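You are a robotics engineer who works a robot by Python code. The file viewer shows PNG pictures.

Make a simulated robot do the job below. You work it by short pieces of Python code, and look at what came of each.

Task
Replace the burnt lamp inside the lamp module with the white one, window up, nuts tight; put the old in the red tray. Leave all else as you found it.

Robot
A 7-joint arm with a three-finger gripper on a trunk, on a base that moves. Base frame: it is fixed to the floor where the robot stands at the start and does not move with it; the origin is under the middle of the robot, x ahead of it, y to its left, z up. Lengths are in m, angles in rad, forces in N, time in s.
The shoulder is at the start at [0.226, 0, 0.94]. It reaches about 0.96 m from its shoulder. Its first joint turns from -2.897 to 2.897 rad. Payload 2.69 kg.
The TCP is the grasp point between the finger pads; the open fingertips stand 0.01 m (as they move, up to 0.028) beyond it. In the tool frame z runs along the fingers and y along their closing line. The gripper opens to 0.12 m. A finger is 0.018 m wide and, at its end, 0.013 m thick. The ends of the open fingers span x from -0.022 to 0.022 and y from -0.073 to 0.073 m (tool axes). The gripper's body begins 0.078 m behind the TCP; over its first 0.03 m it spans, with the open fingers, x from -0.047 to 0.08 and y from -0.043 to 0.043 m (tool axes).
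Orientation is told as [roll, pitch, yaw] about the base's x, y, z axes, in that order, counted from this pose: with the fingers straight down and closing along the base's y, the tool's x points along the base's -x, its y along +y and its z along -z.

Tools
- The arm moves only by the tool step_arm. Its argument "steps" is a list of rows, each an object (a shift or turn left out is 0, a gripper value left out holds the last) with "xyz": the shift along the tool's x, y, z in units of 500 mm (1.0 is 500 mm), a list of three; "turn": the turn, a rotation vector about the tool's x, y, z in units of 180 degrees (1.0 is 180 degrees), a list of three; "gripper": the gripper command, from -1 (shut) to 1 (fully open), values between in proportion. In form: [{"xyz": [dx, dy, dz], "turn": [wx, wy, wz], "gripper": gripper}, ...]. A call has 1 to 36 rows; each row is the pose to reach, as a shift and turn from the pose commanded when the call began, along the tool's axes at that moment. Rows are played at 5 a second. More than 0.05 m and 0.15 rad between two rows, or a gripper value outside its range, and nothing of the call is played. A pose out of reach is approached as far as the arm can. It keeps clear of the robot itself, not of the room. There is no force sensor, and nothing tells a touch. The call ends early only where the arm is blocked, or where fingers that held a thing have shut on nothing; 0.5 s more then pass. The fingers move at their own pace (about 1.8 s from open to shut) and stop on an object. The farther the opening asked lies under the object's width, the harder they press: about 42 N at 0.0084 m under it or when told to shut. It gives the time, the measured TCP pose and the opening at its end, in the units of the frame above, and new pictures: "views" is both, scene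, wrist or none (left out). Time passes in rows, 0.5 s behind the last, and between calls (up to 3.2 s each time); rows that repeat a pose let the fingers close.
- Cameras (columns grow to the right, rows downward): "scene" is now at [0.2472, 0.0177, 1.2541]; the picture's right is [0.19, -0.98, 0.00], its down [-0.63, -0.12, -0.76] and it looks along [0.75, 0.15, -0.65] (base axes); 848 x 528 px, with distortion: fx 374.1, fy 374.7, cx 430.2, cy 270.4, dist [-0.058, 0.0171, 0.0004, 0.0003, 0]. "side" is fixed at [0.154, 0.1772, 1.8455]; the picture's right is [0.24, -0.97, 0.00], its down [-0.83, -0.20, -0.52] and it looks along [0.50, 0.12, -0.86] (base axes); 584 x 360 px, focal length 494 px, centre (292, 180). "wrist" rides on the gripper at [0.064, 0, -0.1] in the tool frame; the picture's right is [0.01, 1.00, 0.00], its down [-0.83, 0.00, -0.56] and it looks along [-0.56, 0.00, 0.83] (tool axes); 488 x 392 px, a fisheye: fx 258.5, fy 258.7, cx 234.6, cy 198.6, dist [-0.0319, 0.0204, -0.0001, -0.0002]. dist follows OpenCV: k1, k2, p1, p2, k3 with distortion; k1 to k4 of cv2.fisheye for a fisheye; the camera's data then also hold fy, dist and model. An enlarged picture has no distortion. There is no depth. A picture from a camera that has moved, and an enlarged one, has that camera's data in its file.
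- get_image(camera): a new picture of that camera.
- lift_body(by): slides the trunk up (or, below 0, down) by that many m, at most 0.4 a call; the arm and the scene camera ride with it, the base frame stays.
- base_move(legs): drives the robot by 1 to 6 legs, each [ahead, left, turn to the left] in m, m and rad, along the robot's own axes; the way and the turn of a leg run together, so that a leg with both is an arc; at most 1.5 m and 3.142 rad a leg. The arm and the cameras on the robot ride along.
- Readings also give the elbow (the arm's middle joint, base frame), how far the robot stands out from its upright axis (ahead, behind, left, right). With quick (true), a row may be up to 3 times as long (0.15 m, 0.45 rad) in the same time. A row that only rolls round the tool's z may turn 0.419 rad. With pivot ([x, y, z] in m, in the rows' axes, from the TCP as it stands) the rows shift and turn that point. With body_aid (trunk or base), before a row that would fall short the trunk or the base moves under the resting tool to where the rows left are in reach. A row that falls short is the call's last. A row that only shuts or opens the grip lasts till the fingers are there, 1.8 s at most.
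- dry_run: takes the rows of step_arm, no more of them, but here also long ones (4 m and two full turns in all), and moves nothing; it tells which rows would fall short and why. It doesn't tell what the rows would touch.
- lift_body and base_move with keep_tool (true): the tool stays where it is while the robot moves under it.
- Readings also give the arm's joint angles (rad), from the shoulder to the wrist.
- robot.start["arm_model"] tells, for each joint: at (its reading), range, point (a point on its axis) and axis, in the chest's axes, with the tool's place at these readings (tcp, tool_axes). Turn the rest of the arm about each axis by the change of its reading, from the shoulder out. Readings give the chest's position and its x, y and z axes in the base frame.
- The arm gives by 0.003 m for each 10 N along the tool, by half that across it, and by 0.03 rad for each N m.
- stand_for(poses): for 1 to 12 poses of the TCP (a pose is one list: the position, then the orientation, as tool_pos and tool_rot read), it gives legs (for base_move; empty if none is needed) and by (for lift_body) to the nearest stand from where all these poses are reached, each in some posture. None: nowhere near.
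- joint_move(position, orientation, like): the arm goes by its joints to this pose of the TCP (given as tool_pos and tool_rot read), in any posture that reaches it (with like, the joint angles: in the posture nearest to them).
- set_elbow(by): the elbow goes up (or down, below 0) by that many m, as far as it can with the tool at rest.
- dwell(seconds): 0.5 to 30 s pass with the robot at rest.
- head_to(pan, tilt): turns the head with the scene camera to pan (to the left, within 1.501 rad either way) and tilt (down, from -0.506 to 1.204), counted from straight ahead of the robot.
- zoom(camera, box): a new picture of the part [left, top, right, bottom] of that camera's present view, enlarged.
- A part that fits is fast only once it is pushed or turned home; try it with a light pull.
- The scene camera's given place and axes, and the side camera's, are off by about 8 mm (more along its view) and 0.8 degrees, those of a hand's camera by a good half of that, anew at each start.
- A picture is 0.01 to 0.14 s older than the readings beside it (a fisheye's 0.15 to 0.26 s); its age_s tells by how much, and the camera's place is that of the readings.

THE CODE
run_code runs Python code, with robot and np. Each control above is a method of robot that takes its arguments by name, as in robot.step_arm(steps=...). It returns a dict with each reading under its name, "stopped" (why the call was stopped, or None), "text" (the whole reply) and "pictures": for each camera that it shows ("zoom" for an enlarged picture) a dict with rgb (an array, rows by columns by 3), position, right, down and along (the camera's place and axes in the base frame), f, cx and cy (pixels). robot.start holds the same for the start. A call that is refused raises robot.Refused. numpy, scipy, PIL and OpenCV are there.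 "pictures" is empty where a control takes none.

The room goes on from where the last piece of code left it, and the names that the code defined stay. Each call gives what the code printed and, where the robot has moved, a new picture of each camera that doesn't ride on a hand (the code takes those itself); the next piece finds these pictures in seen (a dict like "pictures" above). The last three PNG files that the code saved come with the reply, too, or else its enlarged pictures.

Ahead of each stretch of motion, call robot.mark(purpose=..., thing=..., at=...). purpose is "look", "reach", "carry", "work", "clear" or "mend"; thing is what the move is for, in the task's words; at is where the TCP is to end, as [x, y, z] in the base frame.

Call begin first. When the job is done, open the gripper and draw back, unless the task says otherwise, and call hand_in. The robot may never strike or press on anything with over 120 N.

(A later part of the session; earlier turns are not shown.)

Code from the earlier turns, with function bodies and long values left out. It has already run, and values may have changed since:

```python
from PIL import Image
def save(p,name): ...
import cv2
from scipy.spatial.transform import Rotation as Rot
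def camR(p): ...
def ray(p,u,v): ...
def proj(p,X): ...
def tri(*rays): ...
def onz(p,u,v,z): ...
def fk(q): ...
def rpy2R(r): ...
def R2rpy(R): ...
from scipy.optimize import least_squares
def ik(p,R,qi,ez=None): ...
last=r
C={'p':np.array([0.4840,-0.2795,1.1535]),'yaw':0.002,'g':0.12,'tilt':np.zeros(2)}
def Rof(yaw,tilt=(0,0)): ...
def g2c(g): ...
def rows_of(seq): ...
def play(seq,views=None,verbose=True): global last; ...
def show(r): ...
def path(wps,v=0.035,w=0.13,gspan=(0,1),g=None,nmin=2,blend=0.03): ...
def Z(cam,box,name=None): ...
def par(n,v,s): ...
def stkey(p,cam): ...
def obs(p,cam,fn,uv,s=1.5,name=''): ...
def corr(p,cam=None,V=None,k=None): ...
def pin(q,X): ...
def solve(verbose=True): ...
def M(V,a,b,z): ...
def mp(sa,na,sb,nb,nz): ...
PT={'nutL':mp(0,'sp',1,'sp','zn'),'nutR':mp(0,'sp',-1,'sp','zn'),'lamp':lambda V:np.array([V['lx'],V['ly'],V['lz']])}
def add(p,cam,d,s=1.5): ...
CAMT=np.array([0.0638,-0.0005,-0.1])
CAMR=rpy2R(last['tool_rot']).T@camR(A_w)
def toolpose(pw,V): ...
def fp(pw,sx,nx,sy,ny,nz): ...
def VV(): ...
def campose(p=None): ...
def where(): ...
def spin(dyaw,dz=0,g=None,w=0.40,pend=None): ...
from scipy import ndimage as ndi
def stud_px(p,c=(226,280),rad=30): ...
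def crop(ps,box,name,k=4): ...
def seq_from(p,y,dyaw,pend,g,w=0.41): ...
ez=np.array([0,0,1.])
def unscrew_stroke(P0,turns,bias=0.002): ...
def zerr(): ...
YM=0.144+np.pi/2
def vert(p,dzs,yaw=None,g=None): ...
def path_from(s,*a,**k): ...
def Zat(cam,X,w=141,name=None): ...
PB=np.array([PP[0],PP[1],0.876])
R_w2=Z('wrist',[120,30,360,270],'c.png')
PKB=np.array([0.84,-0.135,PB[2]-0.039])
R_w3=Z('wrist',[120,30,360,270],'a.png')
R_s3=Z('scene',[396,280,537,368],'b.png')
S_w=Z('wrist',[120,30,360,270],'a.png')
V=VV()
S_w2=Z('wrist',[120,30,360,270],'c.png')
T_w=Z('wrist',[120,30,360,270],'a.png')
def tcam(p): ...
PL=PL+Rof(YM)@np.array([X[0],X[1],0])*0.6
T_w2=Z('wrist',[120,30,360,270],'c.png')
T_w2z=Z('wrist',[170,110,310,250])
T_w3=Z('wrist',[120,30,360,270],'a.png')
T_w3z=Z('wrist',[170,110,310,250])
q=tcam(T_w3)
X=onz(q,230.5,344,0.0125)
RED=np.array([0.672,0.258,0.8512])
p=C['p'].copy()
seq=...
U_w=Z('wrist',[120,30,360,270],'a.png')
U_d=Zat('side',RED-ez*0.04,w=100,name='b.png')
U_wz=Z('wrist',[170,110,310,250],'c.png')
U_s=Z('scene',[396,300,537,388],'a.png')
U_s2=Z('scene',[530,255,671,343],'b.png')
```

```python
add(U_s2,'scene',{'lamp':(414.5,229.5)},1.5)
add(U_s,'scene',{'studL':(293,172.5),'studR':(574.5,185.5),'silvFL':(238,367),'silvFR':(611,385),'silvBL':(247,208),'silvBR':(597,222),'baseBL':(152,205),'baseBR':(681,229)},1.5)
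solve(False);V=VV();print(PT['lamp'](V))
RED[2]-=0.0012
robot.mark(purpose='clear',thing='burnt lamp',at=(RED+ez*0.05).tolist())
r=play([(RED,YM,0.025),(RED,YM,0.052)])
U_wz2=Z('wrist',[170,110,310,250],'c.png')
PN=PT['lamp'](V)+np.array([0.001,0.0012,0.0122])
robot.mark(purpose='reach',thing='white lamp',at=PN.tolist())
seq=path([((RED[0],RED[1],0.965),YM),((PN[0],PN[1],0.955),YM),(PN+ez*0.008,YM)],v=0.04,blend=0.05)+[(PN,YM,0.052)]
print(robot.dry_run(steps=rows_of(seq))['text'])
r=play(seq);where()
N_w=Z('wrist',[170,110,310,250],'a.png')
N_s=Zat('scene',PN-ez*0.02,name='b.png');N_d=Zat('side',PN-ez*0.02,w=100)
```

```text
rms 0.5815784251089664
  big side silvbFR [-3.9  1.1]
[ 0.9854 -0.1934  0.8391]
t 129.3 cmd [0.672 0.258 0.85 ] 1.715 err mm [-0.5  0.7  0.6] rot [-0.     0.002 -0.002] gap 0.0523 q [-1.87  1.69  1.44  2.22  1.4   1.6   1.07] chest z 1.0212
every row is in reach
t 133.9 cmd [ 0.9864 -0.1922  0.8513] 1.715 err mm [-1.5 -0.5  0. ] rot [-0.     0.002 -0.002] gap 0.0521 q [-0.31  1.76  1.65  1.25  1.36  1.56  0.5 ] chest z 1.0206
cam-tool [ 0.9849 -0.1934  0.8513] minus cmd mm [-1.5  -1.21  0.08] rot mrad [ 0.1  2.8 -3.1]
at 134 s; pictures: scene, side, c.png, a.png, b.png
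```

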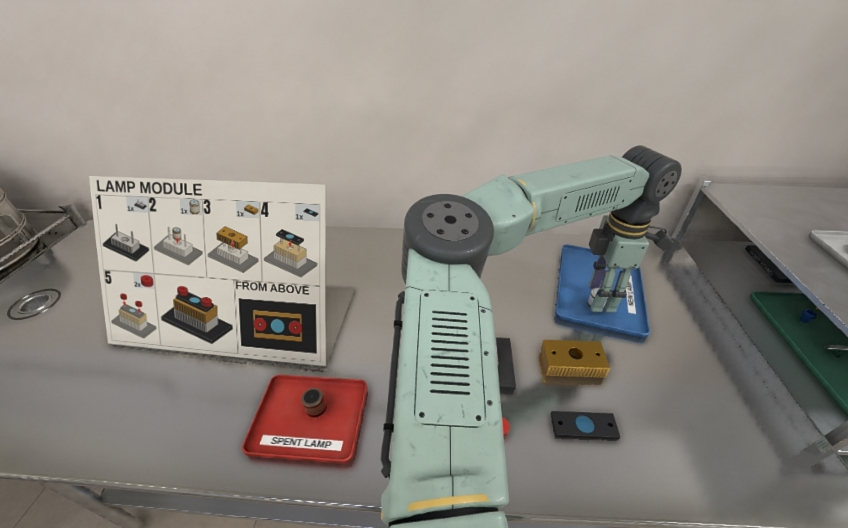

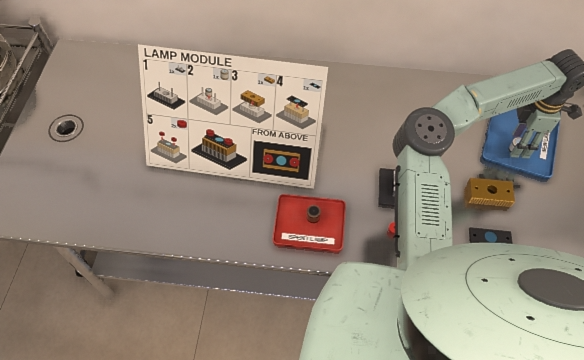

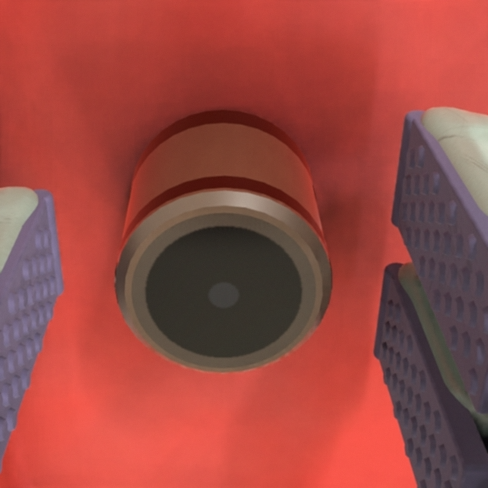

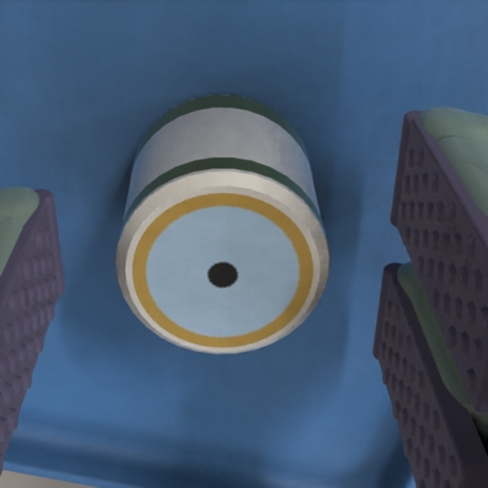

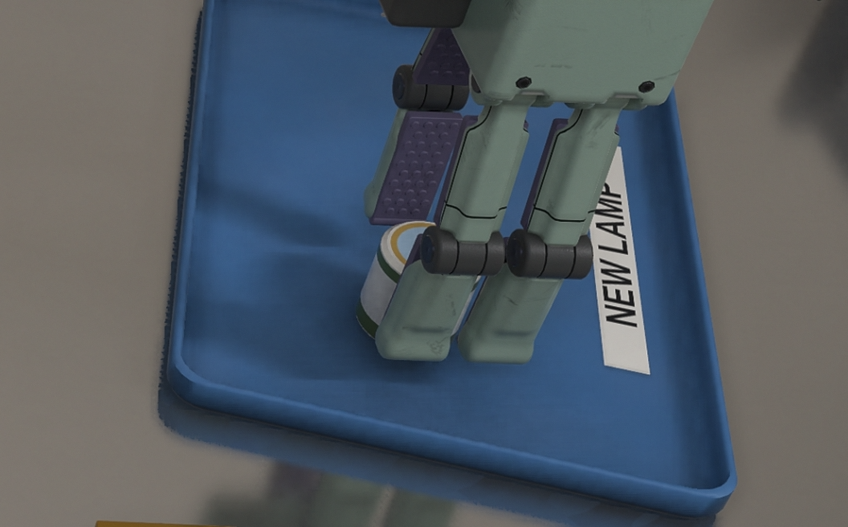

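```python
def edge_pts(p,q,X0,r0,span=0.0008,angs=None,sign=None,ch=None,axes=None):
    im=p['rgb'].astype(np.float32);im=cv2.GaussianBlur(im,(0,0),0.8)
    out=[];rs=np.linspace(r0-span,r0+span,41)
    for a in (np.linspace(0,2*np.pi,48,endpoint=False) if angs is None else angs):
        P=np.array(X0)+np.outer(rs,[np.cos(a),np.sin(a),0]);uv=proj(q,P)
        v=np.stack([ndi.map_coordinates(im[...,c],[uv[:,1],uv[:,0]],order=3) for c in range(3)],1)
        g=np.gradient(v,axis=0);g=np.linalg.norm(g,axis=1) if sign is None else sign*(g.sum(1) if ch is None else g[:,ch])
        i=int(np.argmax(g))
        if 0<i<40: out.append(uv[i])
    return np.array(out)
def circ(p,uv,z,r0,span=0.0008,q=None,**k):
    q=q or tcam(p);X=onz(q,*uv,z)
    for it in range(2):
        e=edge_pts(p,q,X,r0,span,**k);P=np.array([onz(q,*x,z) for x in e])[:,:2]
        s=least_squares(lambda a:np.linalg.norm(P-a[:2],axis=1)-a[2],[X[0],X[1],r0],loss='soft_l1',f_scale=0.00005)
        X=np.r_[s.x[:2],z];r0=s.x[2]
    return X,r0,np.median(np.abs(s.fun)),len(e)
def by_size(p,X,r,rt):
    o=tcam(p)['position'];return o+(X-o)*rt/r
res={}
for n,p,uv in [('seat',T_w2z,(224,291)),('held',U_wz,(224,291)),('tray',U_wz2,(223.5,295)),('new',N_w,(222.8,274.5))]:
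    res[n]=circ(p,uv,0.0125,0.0114);print(n,res[n])
RW=res['held'][1]
for n,p in [('held',U_wz),('tray',U_wz2),('new',N_w)]:print(n,by_size(p,res[n][0],res[n][1],RW))
```

```text
seat (array([-0.0006, -0.0002,  0.0125]), np.float64(0.011507046939940922), np.float64(3.213906696061808e-05), 48)
held (array([-0.0006, -0.0002,  0.0125]), np.float64(0.011515966915909835), np.float64(2.7584386558348467e-05), 48)
tray (array([-0.0013, -0.0002,  0.0125]), np.float64(0.011603896887743303), np.float64(1.9348257452605003e-05), 48)
new (array([ 0.0022, -0.0004,  0.0125]), np.float64(0.011210473887616127), np.float64(6.046700463720016e-06), 48)
held [-0.0006 -0.0002  0.0125]
tray [-0.0008 -0.0002  0.0117]
new [ 0.0005 -0.0004  0.0154]
at 134 s; pictures: none, as the robot has not moved
```

```python
PN=PN+Rof(YM)@np.array([0.001,-0.0003,0.0022])
r=play([(PN,YM,0.042),(PN,YM,0.025),(PN,YM,0.025)]);where()
N_w2=Z('wrist',[170,110,310,250]);c=circ(N_w2,(224,288),0.0125,0.0114);print(c,by_size(N_w2,c[0],c[1],RW))
assert 0.029<last['finger_gap']<0.035
robot.mark(purpose='carry',thing='white lamp',at=PL.tolist())
seq=vert(PN,[0.004])
seq+=path_from(seq[-1],[((PN[0],PN[1],0.965),YM),((PL[0],PL[1],0.98),YM),(PL+ez*0.03,YM)],v=0.036,blend=0.035)+vert(PL,[0.023])
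r=play(seq);where()
N_w3=Z('wrist',[120,30,360,270],'a.png');N_w3z=Z('wrist',[170,110,310,250],'c.png')
N_s3=Z('scene',[396,300,537,388],'b.png')
c=circ(N_w3z,(224,288),0.0125,0.0114);print(c,by_size(N_w3z,c[0],c[1],RW))
```

```text
t 135.2 cmd [ 0.9868 -0.1931  0.8491] 1.715 err mm [-0.2 -0.7 -0.1] rot [-0.     0.002 -0.002] gap 0.0309 q [-0.31  1.76  1.65  1.25  1.36  1.56  0.5 ] chest z 1.0206
cam-tool [ 0.9872 -0.1931  0.8494] minus cmd mm [0.41 0.06 0.33] rot mrad [ 2.3  2.9 -3.9]
(array([-0.0009,  0.0003,  0.0125]), np.float64(0.011632760449509985), np.float64(1.6874873653786523e-05), 48) [-0.0002  0.0003  0.0114]
t 139.0 cmd [0.8044 0.0441 0.893 ] 1.715 err mm [-0.2 -2.   0.2] rot [-0.001  0.004 -0.002] gap 0.0309 q [-1.18  1.8   1.4   2.08  1.29  1.6   0.5 ] chest z 1.0206
cam-tool [0.8052 0.042  0.8928] minus cmd mm [ 0.83 -2.09 -0.24] rot mrad [ 0.3  3.5 -3.1]
(array([-0.0009,  0.0003,  0.0125]), np.float64(0.01162869876098821), np.float64(1.6016567819119622e-05), 48) [-0.0002  0.0003  0.0115]
at 139 s; pictures: scene, side, a.png, c.png, b.png
```

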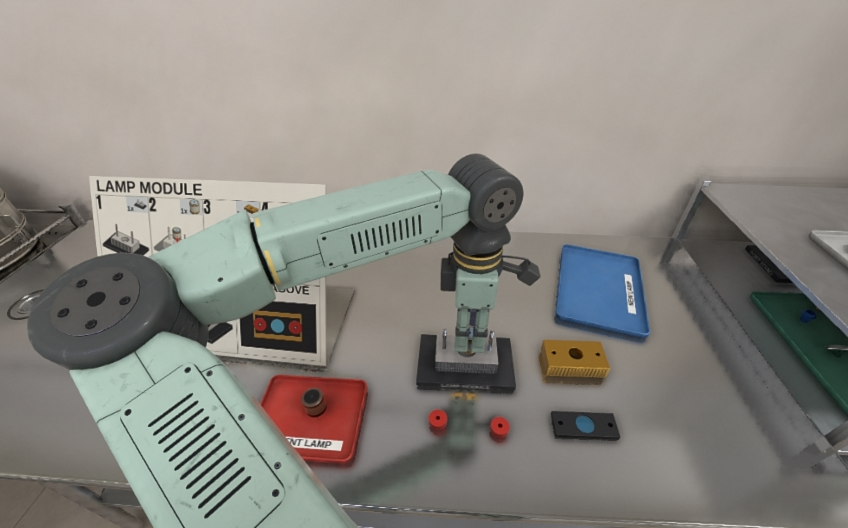

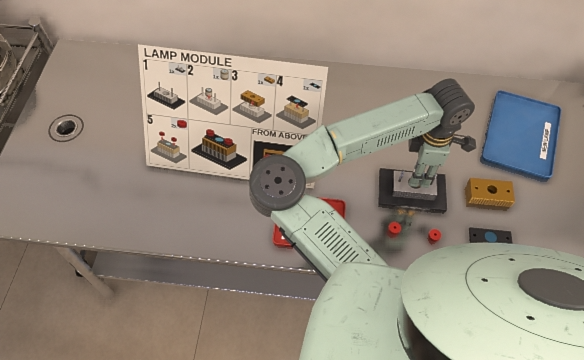

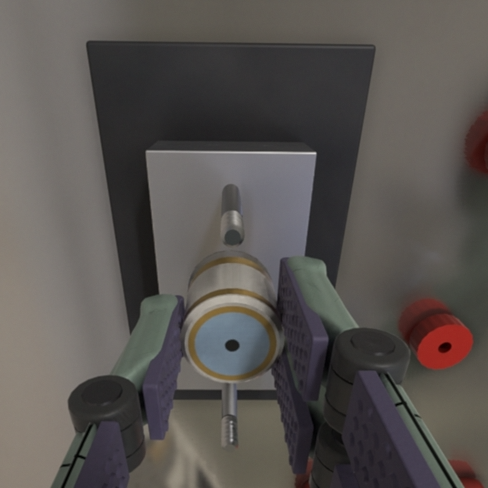

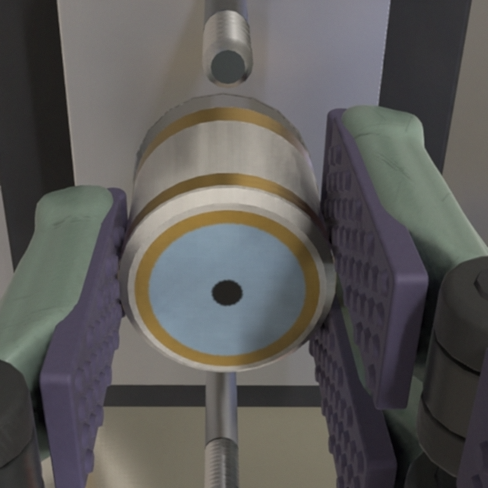

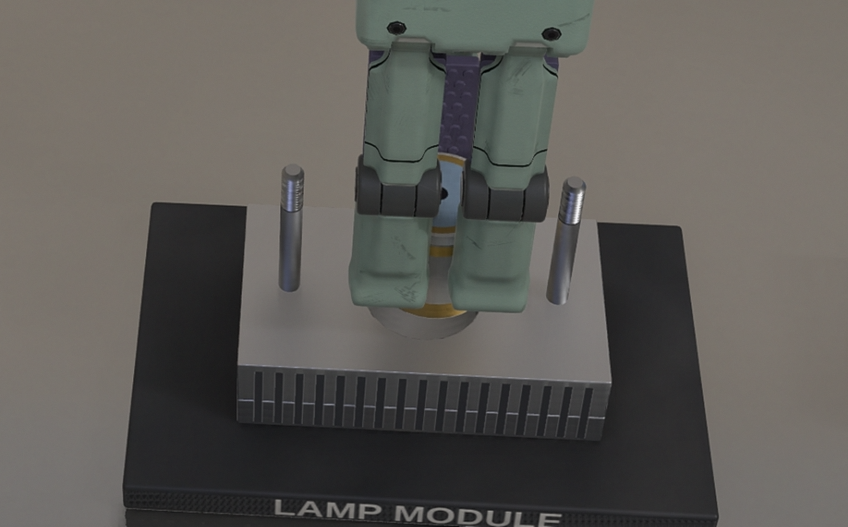

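```python
def fit_edges(p,q,segs,t0,R0_,spans=(5,3,2),tilt_s=0.004,pts=(),name=None):
    """pose (t,R) of an object frame in q's frame from model edges"""
    im=cv2.GaussianBlur(p['rgb'].astype(np.float32),(0,0),0.7)
    x=np.zeros(6)
    pose=lambda x:(t0+x[:3],Rot.from_rotvec(x[3:]).as_matrix()@R0_)
    for sp in spans:
        t,R=pose(x);Ps=[];Us=[];Ns=[]
        for a,b in segs:
            a=np.array(a,float);b=np.array(b,float);ua,ub=proj(q,[t+R@a,t+R@b]);d=ub-ua;L=np.linalg.norm(d);n=np.array([-d[1],d[0]])/L
            for s in np.linspace(0,1,max(3,int(L/8))):
                P=a+(b-a)*s;u=proj(q,t+R@P)[0]
                if not(6<u[0]<im.shape[1]-6 and 6<u[1]<im.shape[0]-6):continue
                ds=np.linspace(-sp,sp,int(20*sp)+1);uv=u+np.outer(ds,n)
                v=np.stack([cv2.remap(im[...,c],uv[None,:,0].astype(np.float32),uv[None,:,1].astype(np.float32),cv2.INTER_CUBIC)[0] for c in range(3)],1)
                g=np.linalg.norm(ndi.gaussian_filter1d(v,4,axis=0,order=1,mode='nearest'),axis=1);i=int(np.argmax(g))
                if 1<i<len(ds)-2 and g[i]>0.3:Ps.append(P);Us.append(uv[i]);Ns.append(n)
        Ps,Us,Ns=map(np.array,(Ps,Us,Ns))
        def f(x):
            t,R=pose(x);r=((proj(q,t+Ps@R.T)-Us)*Ns).sum(1)
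            e=[(proj(q,t+R@np.array(P))[0]-uv)*2 for P,uv in pts]
            return np.r_[r,np.ravel(e),x[3:5]/tilt_s]
        s=least_squares(f,x,loss='soft_l1',f_scale=0.5,x_scale=[1e-3]*3+[1e-2]*3);x=s.x
    t,R=pose(x)
    if name:
        k=2;o=cv2.resize(np.ascontiguousarray(p['rgb']),None,fx=k,fy=k,interpolation=cv2.INTER_CUBIC)
        for u in proj(q,t+Ps@R.T):cv2.circle(o,(int(round((u[0]+.5)*k-.5)),int(round((u[1]+.5)*k-.5))),1,(0,255,0),-1)
        Image.fromarray(o).save(name)
    return t,R,float(np.median(np.abs(s.fun))),len(Ps)
V=VV();Z0=V['zs']   # module frame: origin at the seat's mouth
ba,bb,ka,kb=V['ba'],V['bb'],V['ka'],V['kb'];hb=V['zb']-Z0
SEG_BASE=[((-ba+.004,-bb,hb),(ba-.004,-bb,hb)),((ba,-bb+.004,hb),(ba,-0.005,hb)),((-ba,-bb+.004,hb),(-ba,-0.02,hb))]
def seg_block(h,far=True,lim=-0.024,ka=ka,kb=kb):
    s=[((-ka+.002,-kb,h),(ka-.002,-kb,h)),((ka,-kb+.002,h),(ka,lim+0.01,h)),((-ka,-kb+.002,h),(-ka,lim,h))]
    if far:s+=[((0.007,kb,h),(0.016,kb,h)),((-0.007,kb,h),(-0.014,kb,h))]
    return s
def module_in_tool(p,segs,pts=(),name=None,spans=(8,4,2)):
    pc,yaw,tl=p['C'];Rt=Rot.from_rotvec([0.001,0.0035,-0.002]).as_matrix()@Rof(yaw,tl);pt=pc+np.array([-0.0003,-0.001,0.0003])
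    t0=Rt.T@(np.array([V['mx'],V['my'],Z0])-pt);R0_=Rt.T@Rot.from_rotvec([0,0,V['myaw']]).as_matrix()
    t,R,e,n=fit_edges(p,tcam(p),segs,t0,R0_,spans=spans,pts=pts,name=name)
    print('module origin in tool mm',(t*1000).round(2),'axis',R[:,2].round(4),'long',R[:,1].round(4),'res',round(e,2),n);return t,R
hst=V['zst']-Z0
mA=module_in_tool(T_w2,SEG_BASE+seg_block(0),[((0,-V['sp'],hst),(232.5,267))])
mB=module_in_tool(T_w3,SEG_BASE+seg_block(0),[((0,-V['sp'],hst),(237,232.5))])
mC=module_in_tool(N_w3,SEG_BASE+seg_block(0),[((0,-V['sp'],hst),(232,237))],name='a.png')
for m,X in ((mA,[-0.0006,-0.0002,0.0125]),(mB,[-0.0006,-0.0002,0.0125]),(mC,[-0.0002,0.0003,0.0115])):print('lamp top in module',(m[1].T@(np.array(X)-m[0])*1000).round(2))
crop([T_w3z,N_w3z],[100,70,350,380],'b.png',2)
print(tri(ray(corr(N_s3),442,194),ray(corr(N_w3z),227,292.5)),V['mx'],V['my'])
```

```text
module origin in tool mm [-0.18 -0.47 30.13] axis [-0.0057  0.005  -1.    ] long [-1.     -0.0019  0.0057] res 0.1 143
module origin in tool mm [-0.77  0.82 54.68] axis [-0.0073  0.005  -1.    ] long [-1.     -0.0013  0.0073] res 0.1 124
module origin in tool mm [-1.62 -0.42 53.21] axis [-0.0059  0.005  -1.    ] long [-1.     -0.0019  0.0059] res 0.1 124
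lamp top in module [-0.18  0.32 17.64]
lamp top in module [ 1.23 -0.47 42.17]
lamp top in module [-0.51 -1.67 41.7 ]
(array([0.8043, 0.0418, 0.8804]), [0.0009, 0.0009]) 0.803642410578574 0.04385687483794502
at 139 s; pictures: a.png, b.png
```

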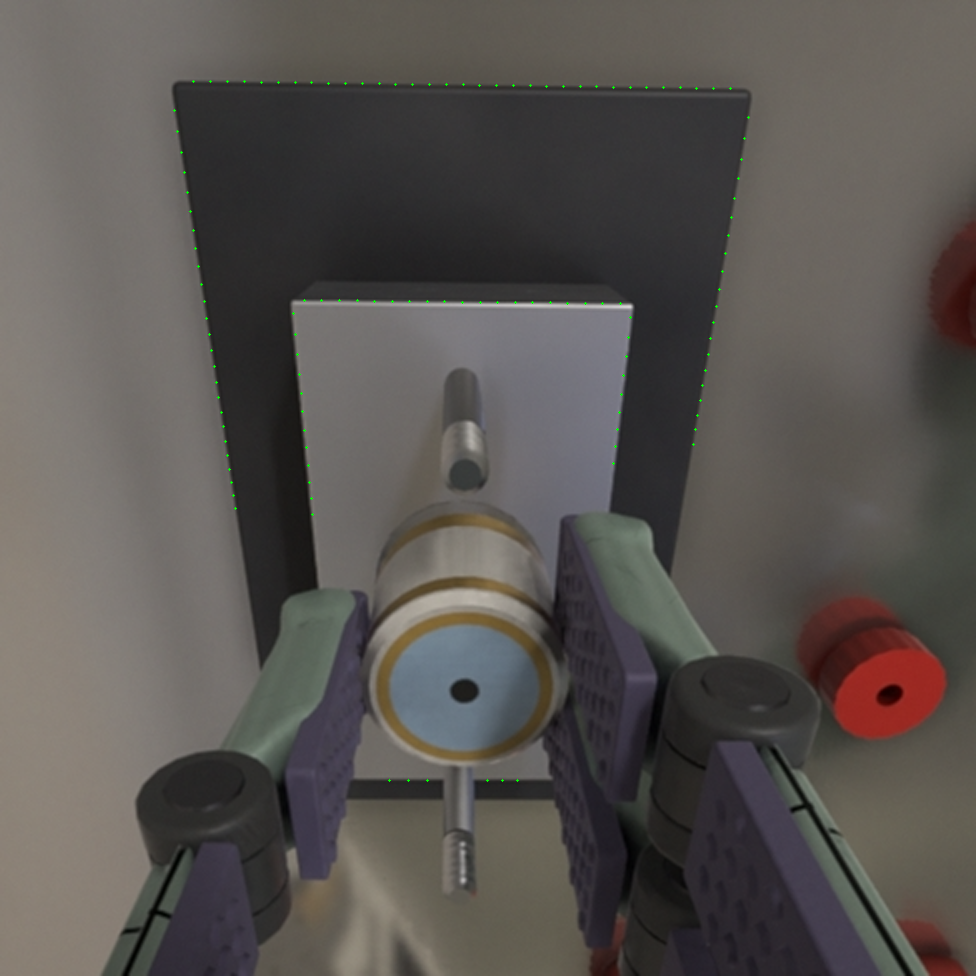

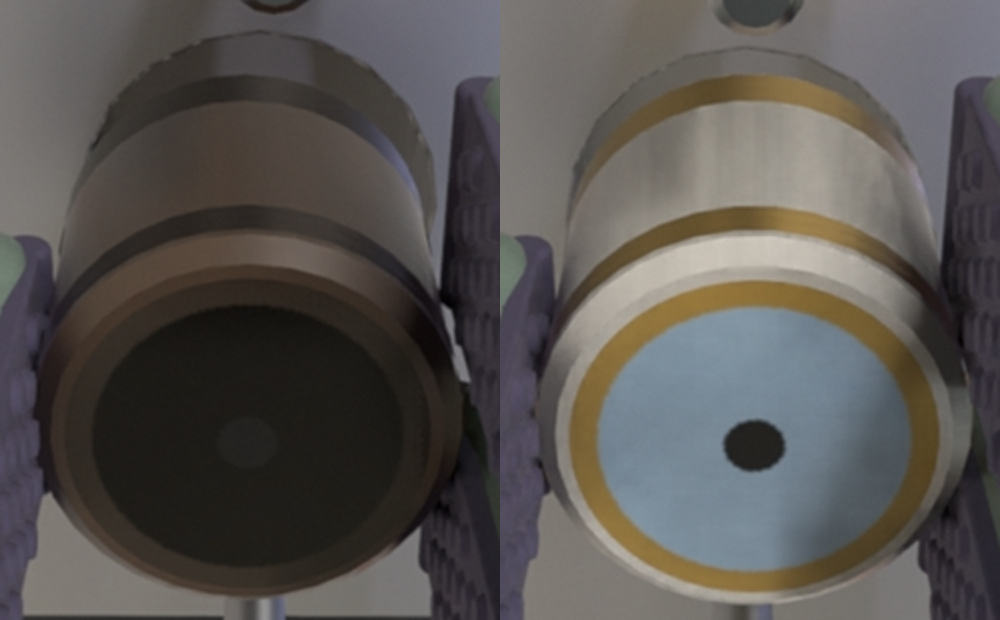

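```python
RM=Rot.from_rotvec([0,0,V['myaw']]).as_matrix()
PL2=PL+RM@np.array([0.0002,0.0017,0])
r=play(vert(PL2,[0.021,0.018,0.015,0.012]));where()
N_w4=Z('wrist',[120,30,360,270],'a.png');N_s4=Z('scene',[396,300,537,388],'b.png');N_w4z=Z('wrist',[170,110,310,250],'c.png')
m=module_in_tool(N_w4,SEG_BASE+seg_block(0))
c=circ(N_w4z,(226,291),0.0125,0.0116);X=by_size(N_w4z,c[0],c[1],RW);print(X,'lamp top in module',(m[1].T@(X-m[0])*1000).round(2))
```

```text
t 140.2 cmd [0.8043 0.0458 0.882 ] 1.715 err mm [-1.1 -0.3  0. ] rot [-0.002  0.002 -0.003] gap 0.0309 q [-1.18  1.79  1.42  2.09  1.31  1.59  0.51] chest z 1.0205
cam-tool [0.8042 0.0461 0.8816] minus cmd mm [-0.07  0.27 -0.42] rot mrad [ 0.9  2.  -4.9]
module origin in tool mm [ 0.96 -0.42 43.03] axis [-0.0066  0.0012 -1.    ] long [-1.     -0.0011  0.0066] res 0.1 134
[-0.0002  0.0003  0.0115] lamp top in module [-0.68  0.99 31.56]
at 140 s; pictures: scene, side, a.png, b.png, c.png
```

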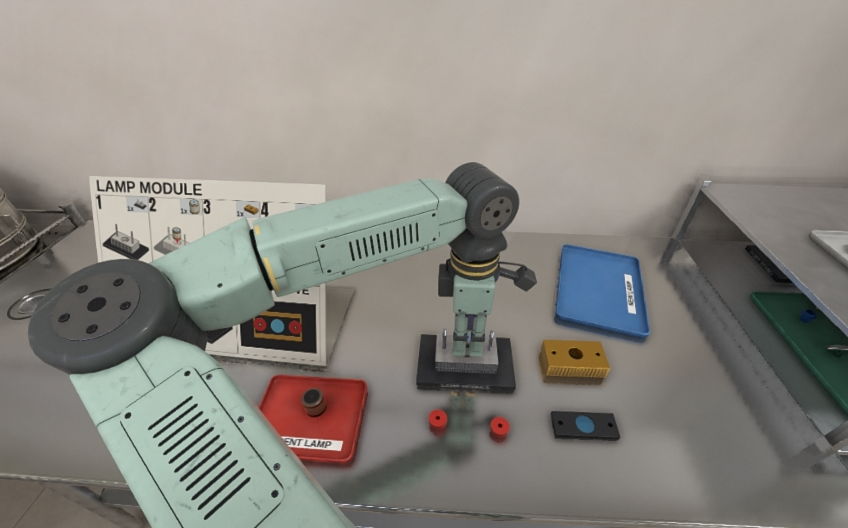

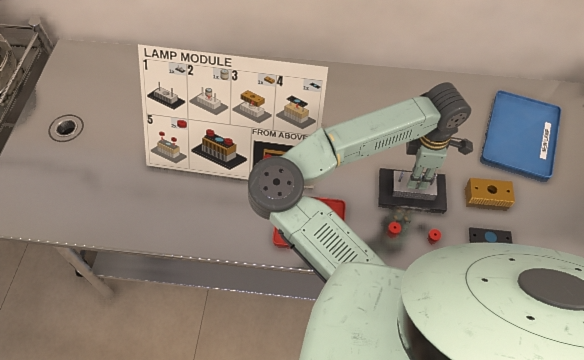

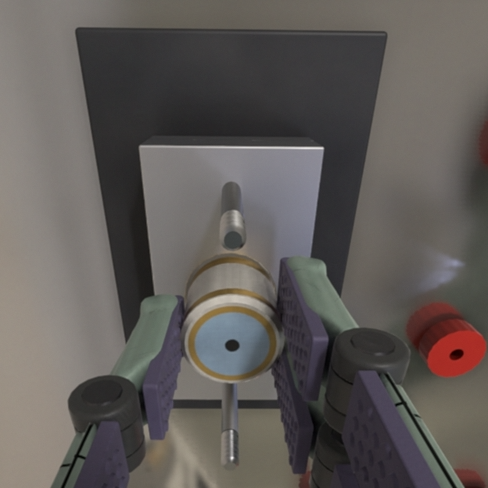

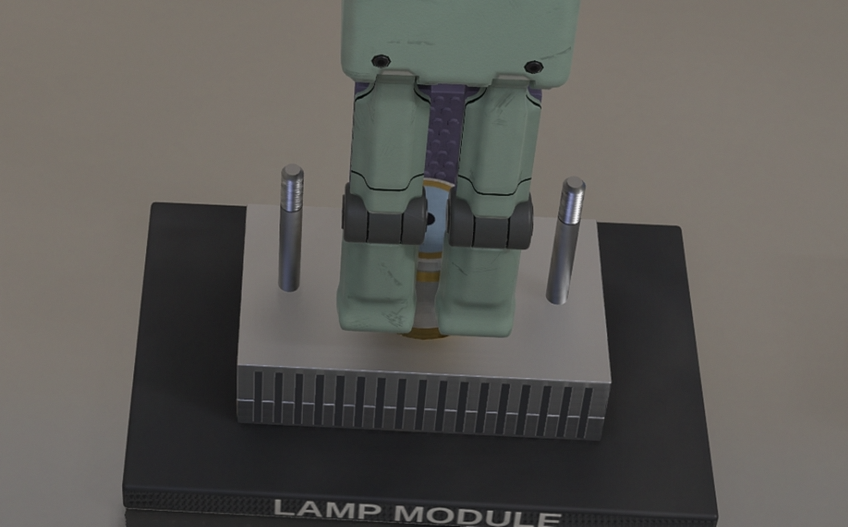

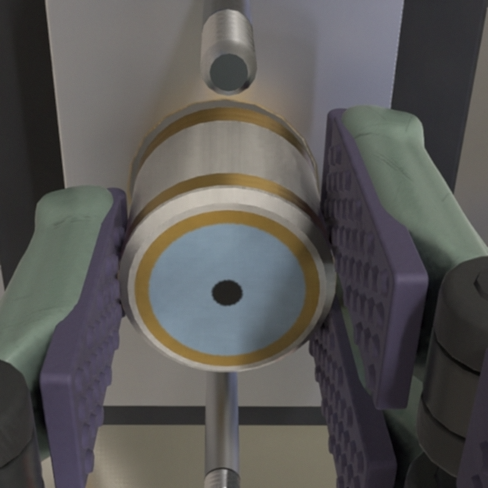

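```python
PL2=PL2+RM@np.array([0.0002,-0.0005,0])
r=play(vert(PL2,[0.009,0.005,0.001,-0.001,-0.002]));where()
N_w4=Z('wrist',[120,30,360,270],'a.png');N_s4=Z('scene',[396,300,537,388],'b.png');N_w4z=Z('wrist',[170,110,310,250])
m=module_in_tool(N_w4,SEG_BASE+seg_block(0))
c=circ(N_w4z,(226,291),0.0125,0.0116);X=by_size(N_w4z,c[0],c[1],RW);print(X,'lamp top in module',(m[1].T@(X-m[0])*1000).round(2))
```

```text
t 141.4 cmd [0.8046 0.0454 0.868 ] 1.715 err mm [ 0.1 -0.9  2. ] rot [-0.     0.002 -0.002] gap 0.0309 q [-1.18  1.77  1.45  2.1   1.33  1.57  0.5 ] chest z 1.0207
cam-tool [0.8049 0.0447 0.8699] minus cmd mm [ 0.36 -0.65  1.87] rot mrad [ 1.   1.5 -5.5]
module origin in tool mm [ 0.88  0.64 28.99] axis [-0.0072  0.0018 -1.    ] long [-1.     -0.002   0.0072] res 0.1 145
[-0.0003  0.0003  0.0115] lamp top in module [ 0.36  1.02 17.49]
at 141 s; pictures: scene, side, a.png, b.png
```

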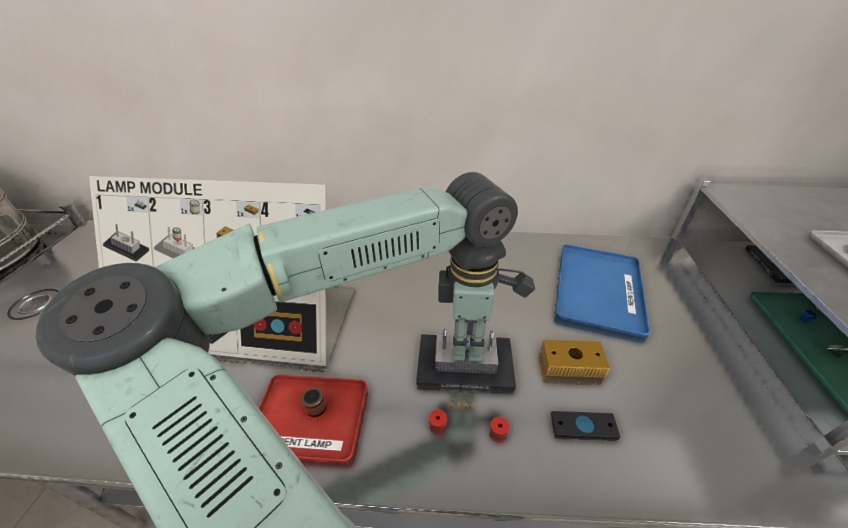

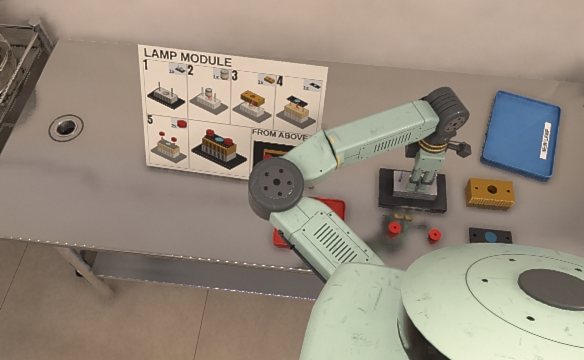

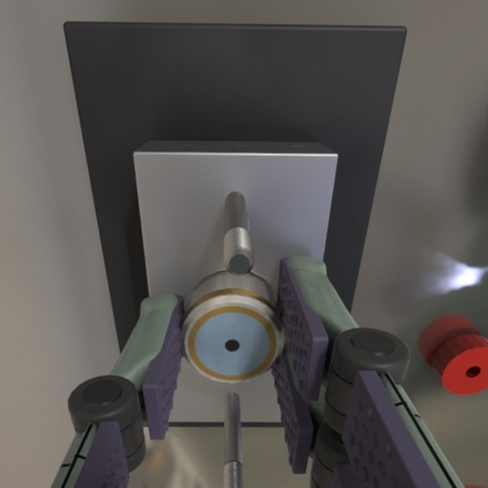

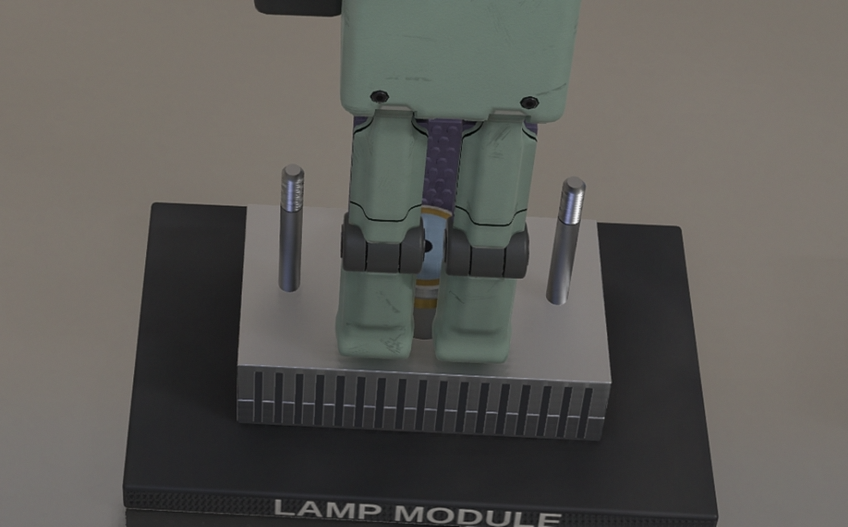

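```python
p=C['p'].copy()
robot.mark(purpose='clear',thing='white lamp',at=(p+ez*0.06).tolist())
r=play([(p+ez*0.0005,YM,0.05)])
robot.mark(purpose='reach',thing='brass block',at=PKB.tolist())
seq=path([((p[0],p[1],0.96),YM),((PKB[0],PKB[1],0.945),YM),(PKB+ez*0.006,YM)],v=0.034,blend=0.03,g=0.072)+[(PKB,YM,0.072)]
r=play(seq);where()
V_w=Z('wrist',[120,30,360,270],'a.png');V_s=Z('scene',[396,300,537,388],'b.png')
hbr=V['zbr']-Z0
def seg_top(h,ka,kb,lim=-0.024):
    return [((-ka+.002,-kb,h),(ka-.002,-kb,h)),((ka,-kb+.002,h),(ka,lim+0.005,h)),((-ka,-kb+.002,h),(-ka,lim-0.006,h)),((ka,0.028,h),(ka,kb-.002,h)),((-ka+.002,kb,h),(-0.006,kb,h)),((ka-.002,kb,h),(0.006,kb,h)),((-ka,0.04,h),(-ka,kb-.002,h))]
RMT=np.array([[0,-1,0],[-1,0,0],[0,0,-1.]])
def part_in_tool(p,segs,ztop,h,name=None,pts=()):
    t,R,e,n=fit_edges(p,tcam(p),segs,np.array([0,0,ztop+h]),RMT,spans=(7,4,2),tilt_s=0.02,name=name,pts=pts)
    print('part origin in tool mm',(t*1000).round(2),'axis',R[:,2].round(4),'long',R[:,1].round(4),'res',round(e,2),n);return t,R
SEG_BR=seg_top(hbr,ka,kb)
for p_ in (R_w2,R_w3,S_w,S_w2,V_w): b=part_in_tool(p_,SEG_BR,0.0105,hbr)
```

```text
t 142.2 cmd [0.8046 0.0454 0.8685] 1.715 err mm [-0.5  1.  -1.3] rot [-0.002  0.002 -0.002] gap 0.0499 q [-1.18  1.77  1.45  2.1   1.34  1.57  0.5 ] chest z 1.0205
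t 145.3 cmd [ 0.84   -0.135   0.8368] 1.715 err mm [ 0.6 -0.2 -0.4] rot [-0.     0.002 -0.003] gap 0.072 q [-0.68  1.82  1.61  1.93  1.35  1.45  0.2 ] chest z 1.0206
cam-tool [ 0.8411 -0.1349  0.8365] minus cmd mm [ 1.14  0.14 -0.32] rot mrad [ 1.1  1.5 -5.6]
part origin in tool mm [ 1.29 -0.47 35.1 ] axis [-0.0135  0.0045 -0.9999] long [-0.9999 -0.002   0.0135] res 0.09 71
part origin in tool mm [ 1.02 -0.37 35.46] axis [-0.0077  0.0023 -1.    ] long [-1.     -0.0015  0.0077] res 0.1 70
part origin in tool mm [ 1.14 -0.38 35.17] axis [-0.0146  0.0008 -0.9999] long [-0.9999 -0.0057  0.0146] res 0.38 70
part origin in tool mm [ 2.3  -0.38 36.02] axis [-0.0163  0.0014 -0.9999] long [-0.9999 -0.0034  0.0163] res 0.28 70
part origin in tool mm [-6.94  0.79 38.44] axis [ 0.0039 -0.0018 -1.    ] long [-1.      0.0021 -0.0039] res 0.17 38
at 145 s; pictures: scene, side, a.png, b.png
```

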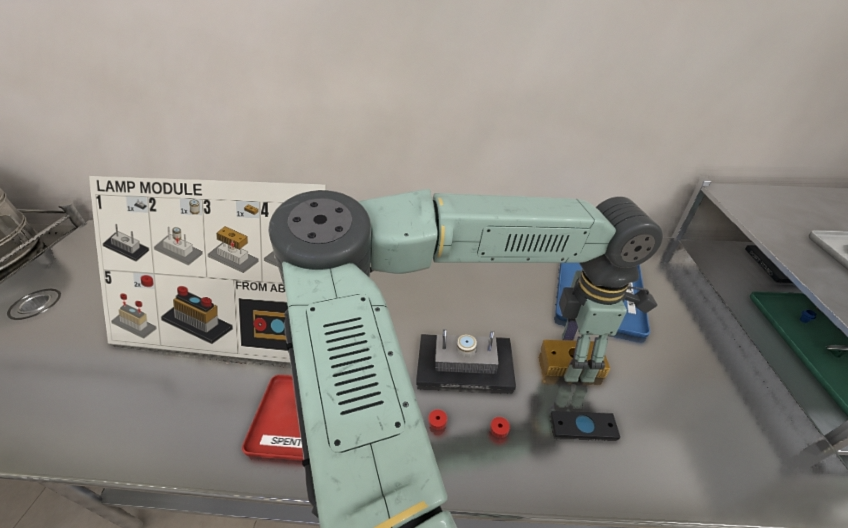

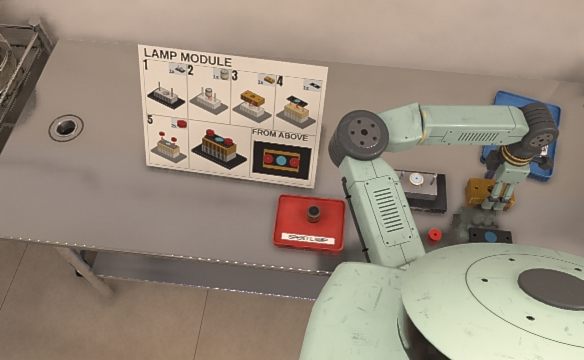

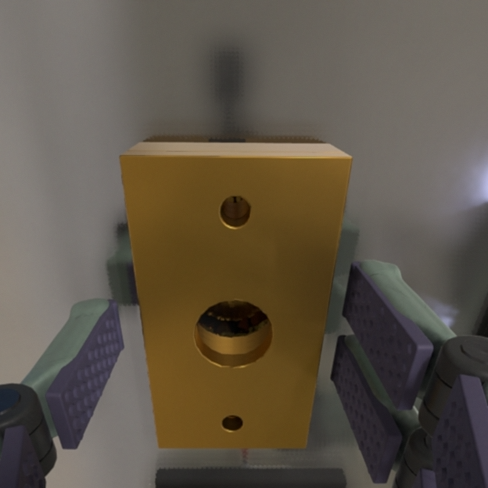

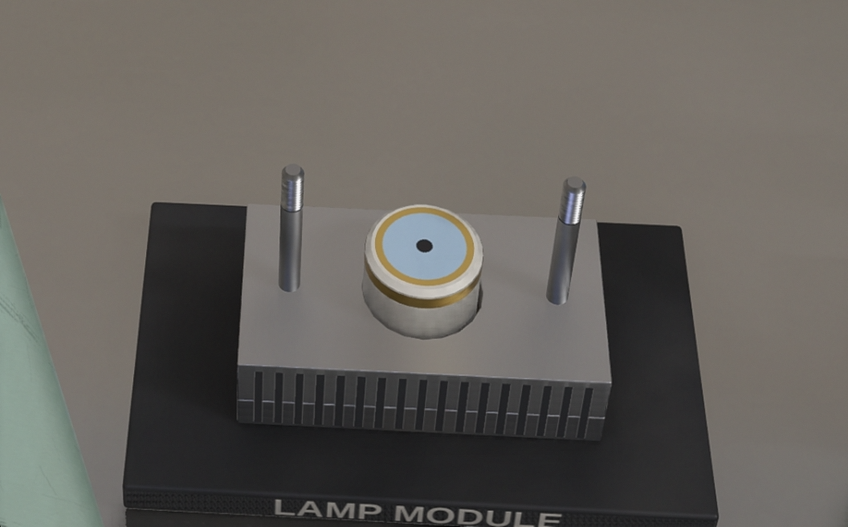

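```python
def part_in_tool(p,segs,t0,name=None,pts=(),spans=(5,3,2)):
    t,R,e,n=fit_edges(p,tcam(p),segs,np.array(t0,float),RMT,spans=spans,tilt_s=0.02,name=name,pts=pts)
    print('part origin in tool mm',(t*1000).round(2),'axis',R[:,2].round(4),'long',R[:,1].round(4),'res',round(e,2),n);return t,R
b=part_in_tool(V_w,SEG_BR,[0.003,0.0005,0.038])
d=b[0]-np.array([0.0005,-0.0003,0.0355]);assert np.abs(d).max()<0.005
PKB2=PKB+Rof(YM)@(d*0.7)
r=play([(PKB2,YM,0.064),(PKB2,YM,0.044),(PKB2,YM,0.044)]);where()
V_w2=Z('wrist',[120,30,360,270]);b=part_in_tool(V_w2,SEG_BR,[0.0015,0,0.036],name='c.png',spans=(7,4,2))
assert 0.054<last['finger_gap']<0.058
robot.mark(purpose='carry',thing='brass block',at=PB.tolist())
seq=vert(PKB2,[0.004])
seq+=path_from(seq[-1],[((PKB2[0],PKB2[1],0.96),YM),((PB[0],PB[1],0.96),YM),(PB+ez*0.06,YM)],v=0.028,blend=0.03)+vert(PB,[0.054,0.053])
r=play(seq);where()
W_w=Z('wrist',[120,30,360,270],'a.png');W_s=Z('scene',[396,280,537,368],'b.png')
```

```text
part origin in tool mm [ 2.51  0.6  39.27] axis [-0.0168  0.0001 -0.9999] long [-0.9999 -0.0026  0.0168] res 0.39 70
t 146.6 cmd [ 0.8396 -0.1365  0.8342] 1.715 err mm [-0.3 -0.9  0.8] rot [-0.002  0.002 -0.003] gap 0.0561 q [-0.67  1.81  1.61  1.93  1.35  1.45  0.19] chest z 1.0206
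cam-tool [ 0.839  -0.1367  0.8346] minus cmd mm [-0.62 -0.21  0.45] rot mrad [-0.1  1.5 -5.6]
part origin in tool mm [ 0.66 -0.4  34.11] axis [-0.0145  0.0018 -0.9999] long [-0.9999 -0.0019  0.0145] res 0.16 71
t 150.0 cmd [0.8034 0.0449 0.929 ] 1.715 err mm [-0.1  0.1 -0.5] rot [-0.002  0.002 -0.002] gap 0.0561 q [-1.18  1.84  1.33  2.05  1.22  1.65  0.52] chest z 1.0206
cam-tool [0.8039 0.0447 0.9291] minus cmd mm [ 0.51 -0.24  0.14] rot mrad [ 0.5  1.6 -4.1]
at 150 s; pictures: scene, side, c.png, a.png, b.png
```

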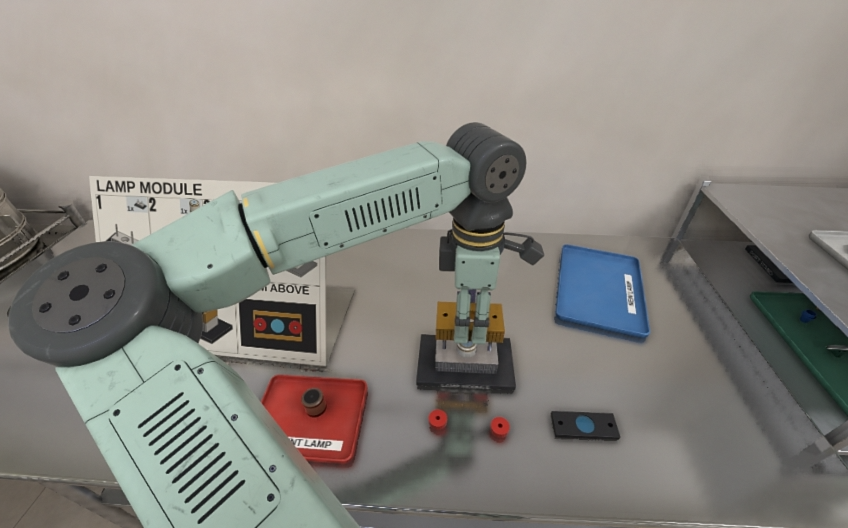

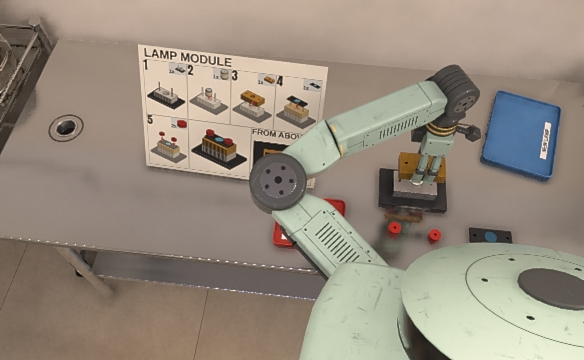

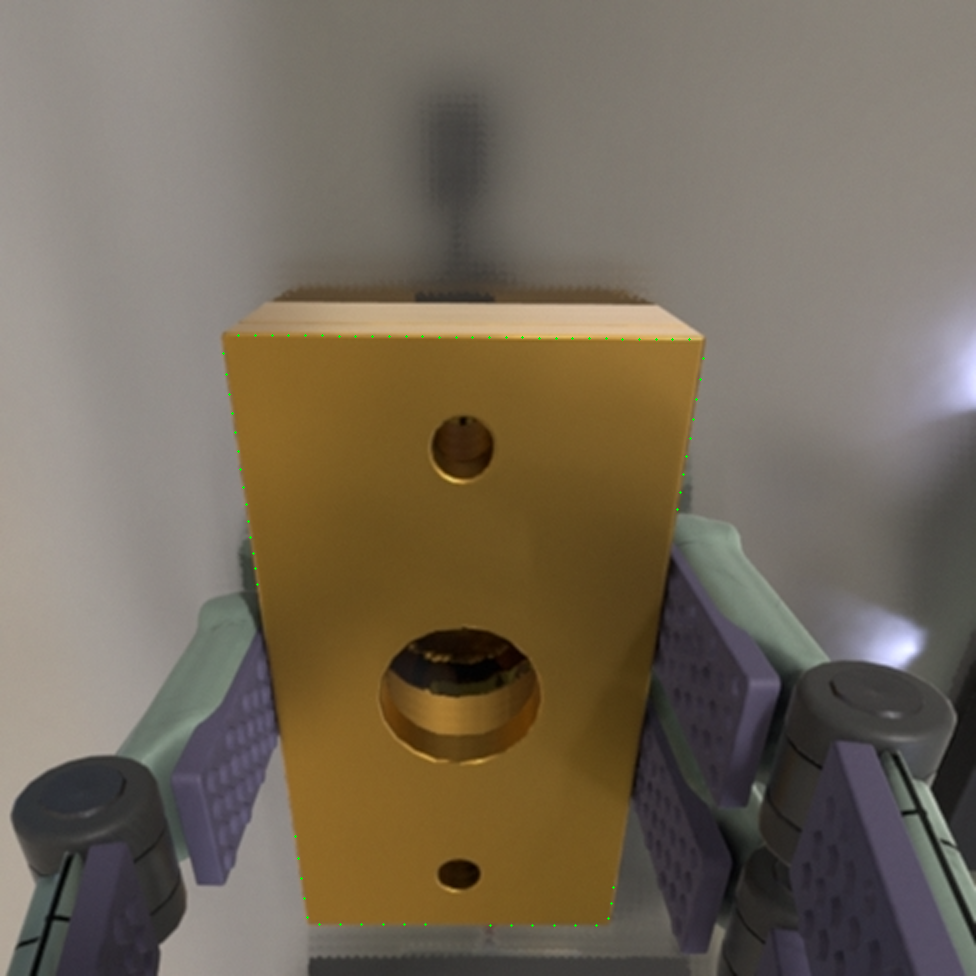

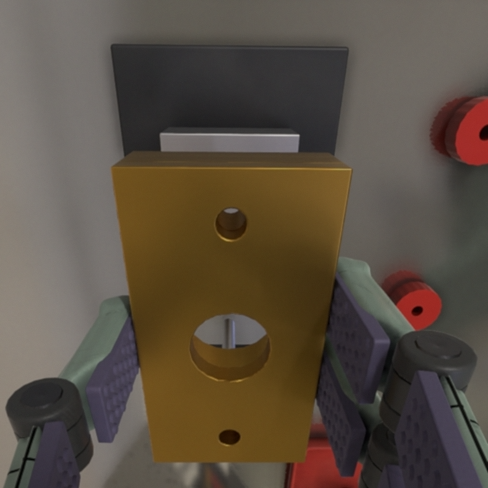

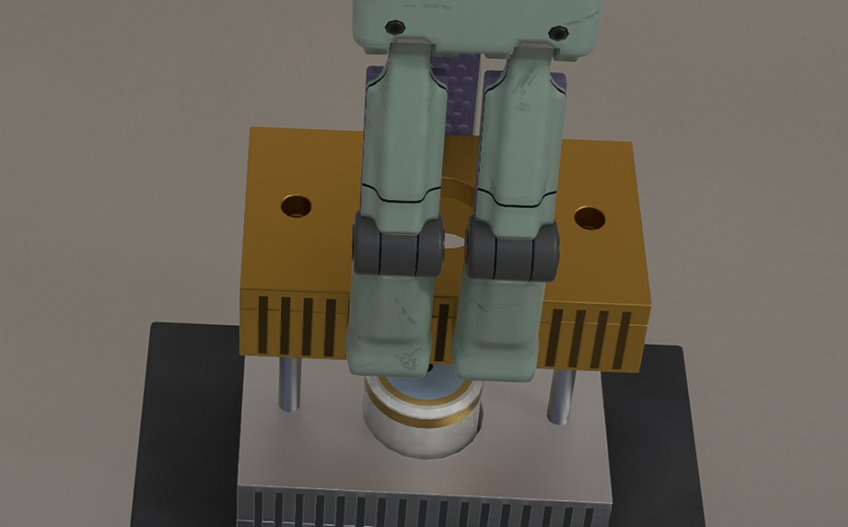

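```python
SEG_M2=[((-ba+.004,-bb,hb),(ba-.004,-bb,hb)),((ba,-bb+.004,hb),(ba,-0.04,hb)),((-ba,-bb+.004,hb),(-ba,-0.04,hb)),((-ka+.002,-kb,0),(ka-.002,-kb,0))]
def rel(b,m,n=''):
    t=m[1].T@(b[0]-m[0]);w=Rot.from_matrix(m[1].T@b[1]).as_rotvec();print(n,'part in module mm',(t*1000).round(2),'rot mrad',(w*1000).round(1));return t,w
for n,p_ in (('seated',R_w2),('lifted',R_w3),('now',W_w)):
    m=module_in_tool(p_,SEG_M2+([((-0.008,kb,0),(-0.004,kb,0)),((0.008,kb,0),(0.004,kb,0)),((ka,-kb+.001,0),(ka,-kb+.006,0)),((-ka,-kb+.001,0),(-ka,-kb+.006,0))] if n!='seated' else []));b=part_in_tool(p_,SEG_BR,[0.001,-0.0003,0.035]);rel(b,m,n)
def scene_rel(p,segs_m,segs_p,dz,name=None):
    q=corr(p);o=np.array([V['mx'],V['my'],Z0])
    m=fit_edges(p,q,segs_m,o,RM,spans=(6,3,2),tilt_s=0.0005)
    b=fit_edges(p,q,segs_p,m[0]+ez*dz,RM,spans=(7,4,2),tilt_s=0.003,name=name)
    t=m[1].T@(b[0]-m[0]);w=Rot.from_matrix(m[1].T@b[1]).as_rotvec()
    d=RM.T@(b[0]-q['position']);t2=t+d*(dz-t[2])/d[2]
    print('scene: part in module mm',(t*1000).round(2),'at given height',(t2*1000).round(2),'rot mrad',(w*1000).round(1),m[2:],b[2:])
SEG_SM=[((-ba+.01,bb,hb),(ba-.004,bb,hb)),((-ba+.01,-bb,hb),(ba-.004,-bb,hb)),((ba,bb-.003,hb),(ba,bb-.022,hb)),((ba,-bb+.003,hb),(ba,-bb+.009,hb)),((-ka,-kb+.002,0),(-ka,kb-.002,0)),((-ka+.002,kb,0),(0.01,kb,0)),((-ka+.002,-kb,0),(0.01,-kb,0))]
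def seg_sp(h,ka,kb): return [((-ka+.002,kb,h),(ka-.002,kb,h)),((-ka+.002,-kb,h),(ka-.002,-kb,h)),((ka,kb-.002,h),(ka,0.024,h)),((ka,-kb+.002,h),(ka,-0.036,h)),((-ka,kb-.002,h),(-ka,0.027,h)),((-ka,-kb+.002,h),(-ka,-0.029,h))]
scene_rel(R_s3,SEG_SM,seg_sp(hbr,ka,kb),0.058);scene_rel(W_s,SEG_SM,seg_sp(hbr,ka,kb),0.0545)
```

```text
module origin in tool mm [ 0.76 -0.73 35.68] axis [-0.0126  0.0033 -0.9999] long [-0.9999 -0.0028  0.0126] res 0.1 92
part origin in tool mm [ 1.29 -0.48 35.11] axis [-0.0135  0.0047 -0.9999] long [-0.9999 -0.002   0.0135] res 0.1 71
seated part in module mm [-0.25 -0.53  0.57] rot mrad [-0.9 -1.4  0.8]
module origin in tool mm [ 1.03 -1.07 90.56] axis [-0.0073  0.0033 -1.    ] long [-1.     -0.0017  0.0073] res 0.02 78
part origin in tool mm [ 1.02 -0.38 35.46] axis [-0.0076  0.0026 -1.    ] long [-1.     -0.0014  0.0076] res 0.11 70
lifted part in module mm [-0.51 -0.4  55.1 ] rot mrad [-0.3  0.7  0.2]
module origin in tool mm [ 0.18 -0.81 89.99] axis [-0.0056  0.0032 -1.    ] long [-1.     -0.0001  0.0056] res 0.1 78
part origin in tool mm [ 0.63 -0.36 34.33] axis [-0.0061  0.0019 -1.    ] long [-1.      0.0013  0.0061] res 0.12 71
now part in module mm [-0.27 -0.76 55.65] rot mrad [-0.5  1.3  1.4]
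scene: part in module mm [ 0.71 -0.47 57.08] at given height [-0.1 -0.4 58. ] rot mrad [ 2.5 -5.9 -0.5] (0.1748473731710091, 125) (0.10798679005408418, 72)
scene: part in module mm [ 0.98 -0.34 53.26] at given height [-0.1  -0.24 54.5 ] rot mrad [ 2.1 -5.7  1.6] (0.10775525948820101, 125) (0.10979446648367679, 72)
at 150 s; pictures: none, as the robot has not moved
```

```python
PB2=PB+RM@np.array([0.0001,0.0002,0])
r=play(vert(PB2,[0.050,0.047,0.044,0.041]));where()
W_w=Z('wrist',[120,30,360,270],'a.png');W_s=Z('scene',[396,280,537,368],'b.png')
m=module_in_tool(W_w,SEG_M2);b=part_in_tool(W_w,SEG_BR,[0.001,-0.0003,0.035]);rel(b,m)
scene_rel(W_s,SEG_SM[:5],seg_sp(hbr,ka,kb),0.0425)
```

```text
t 151.1 cmd [0.8035 0.0451 0.917 ] 1.715 err mm [ 0.6 -1.3 -0.3] rot [-0.002  0.002 -0.003] gap 0.0561 q [-1.18  1.82  1.36  2.06  1.25  1.64  0.52] chest z 1.0205
cam-tool [0.8042 0.0444 0.9164] minus cmd mm [ 0.69 -0.66 -0.63] rot mrad [-0.6  1.9 -3.8]
module origin in tool mm [ 0.74 -1.08 77.37] axis [-0.0045  0.0033 -1.    ] long [-1.     -0.0004  0.0045] res 0.01 70
part origin in tool mm [ 0.79 -0.35 34.11] axis [-0.0098  0.0039 -0.9999] long [-1.      0.0003  0.0098] res 0.11 71
 part in module mm [-0.59 -0.24 43.26] rot mrad [-5.3 -0.6  0.7]
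scene: part in module mm [ 1.52 -0.37 40.12] at given height [-0.5  -0.19 42.5 ] rot mrad [ 3.4 -4.6  1.9] (0.09861831469273054, 99) (0.11425904385979246, 72)
at 151 s; pictures: scene, side, a.png, b.png
```

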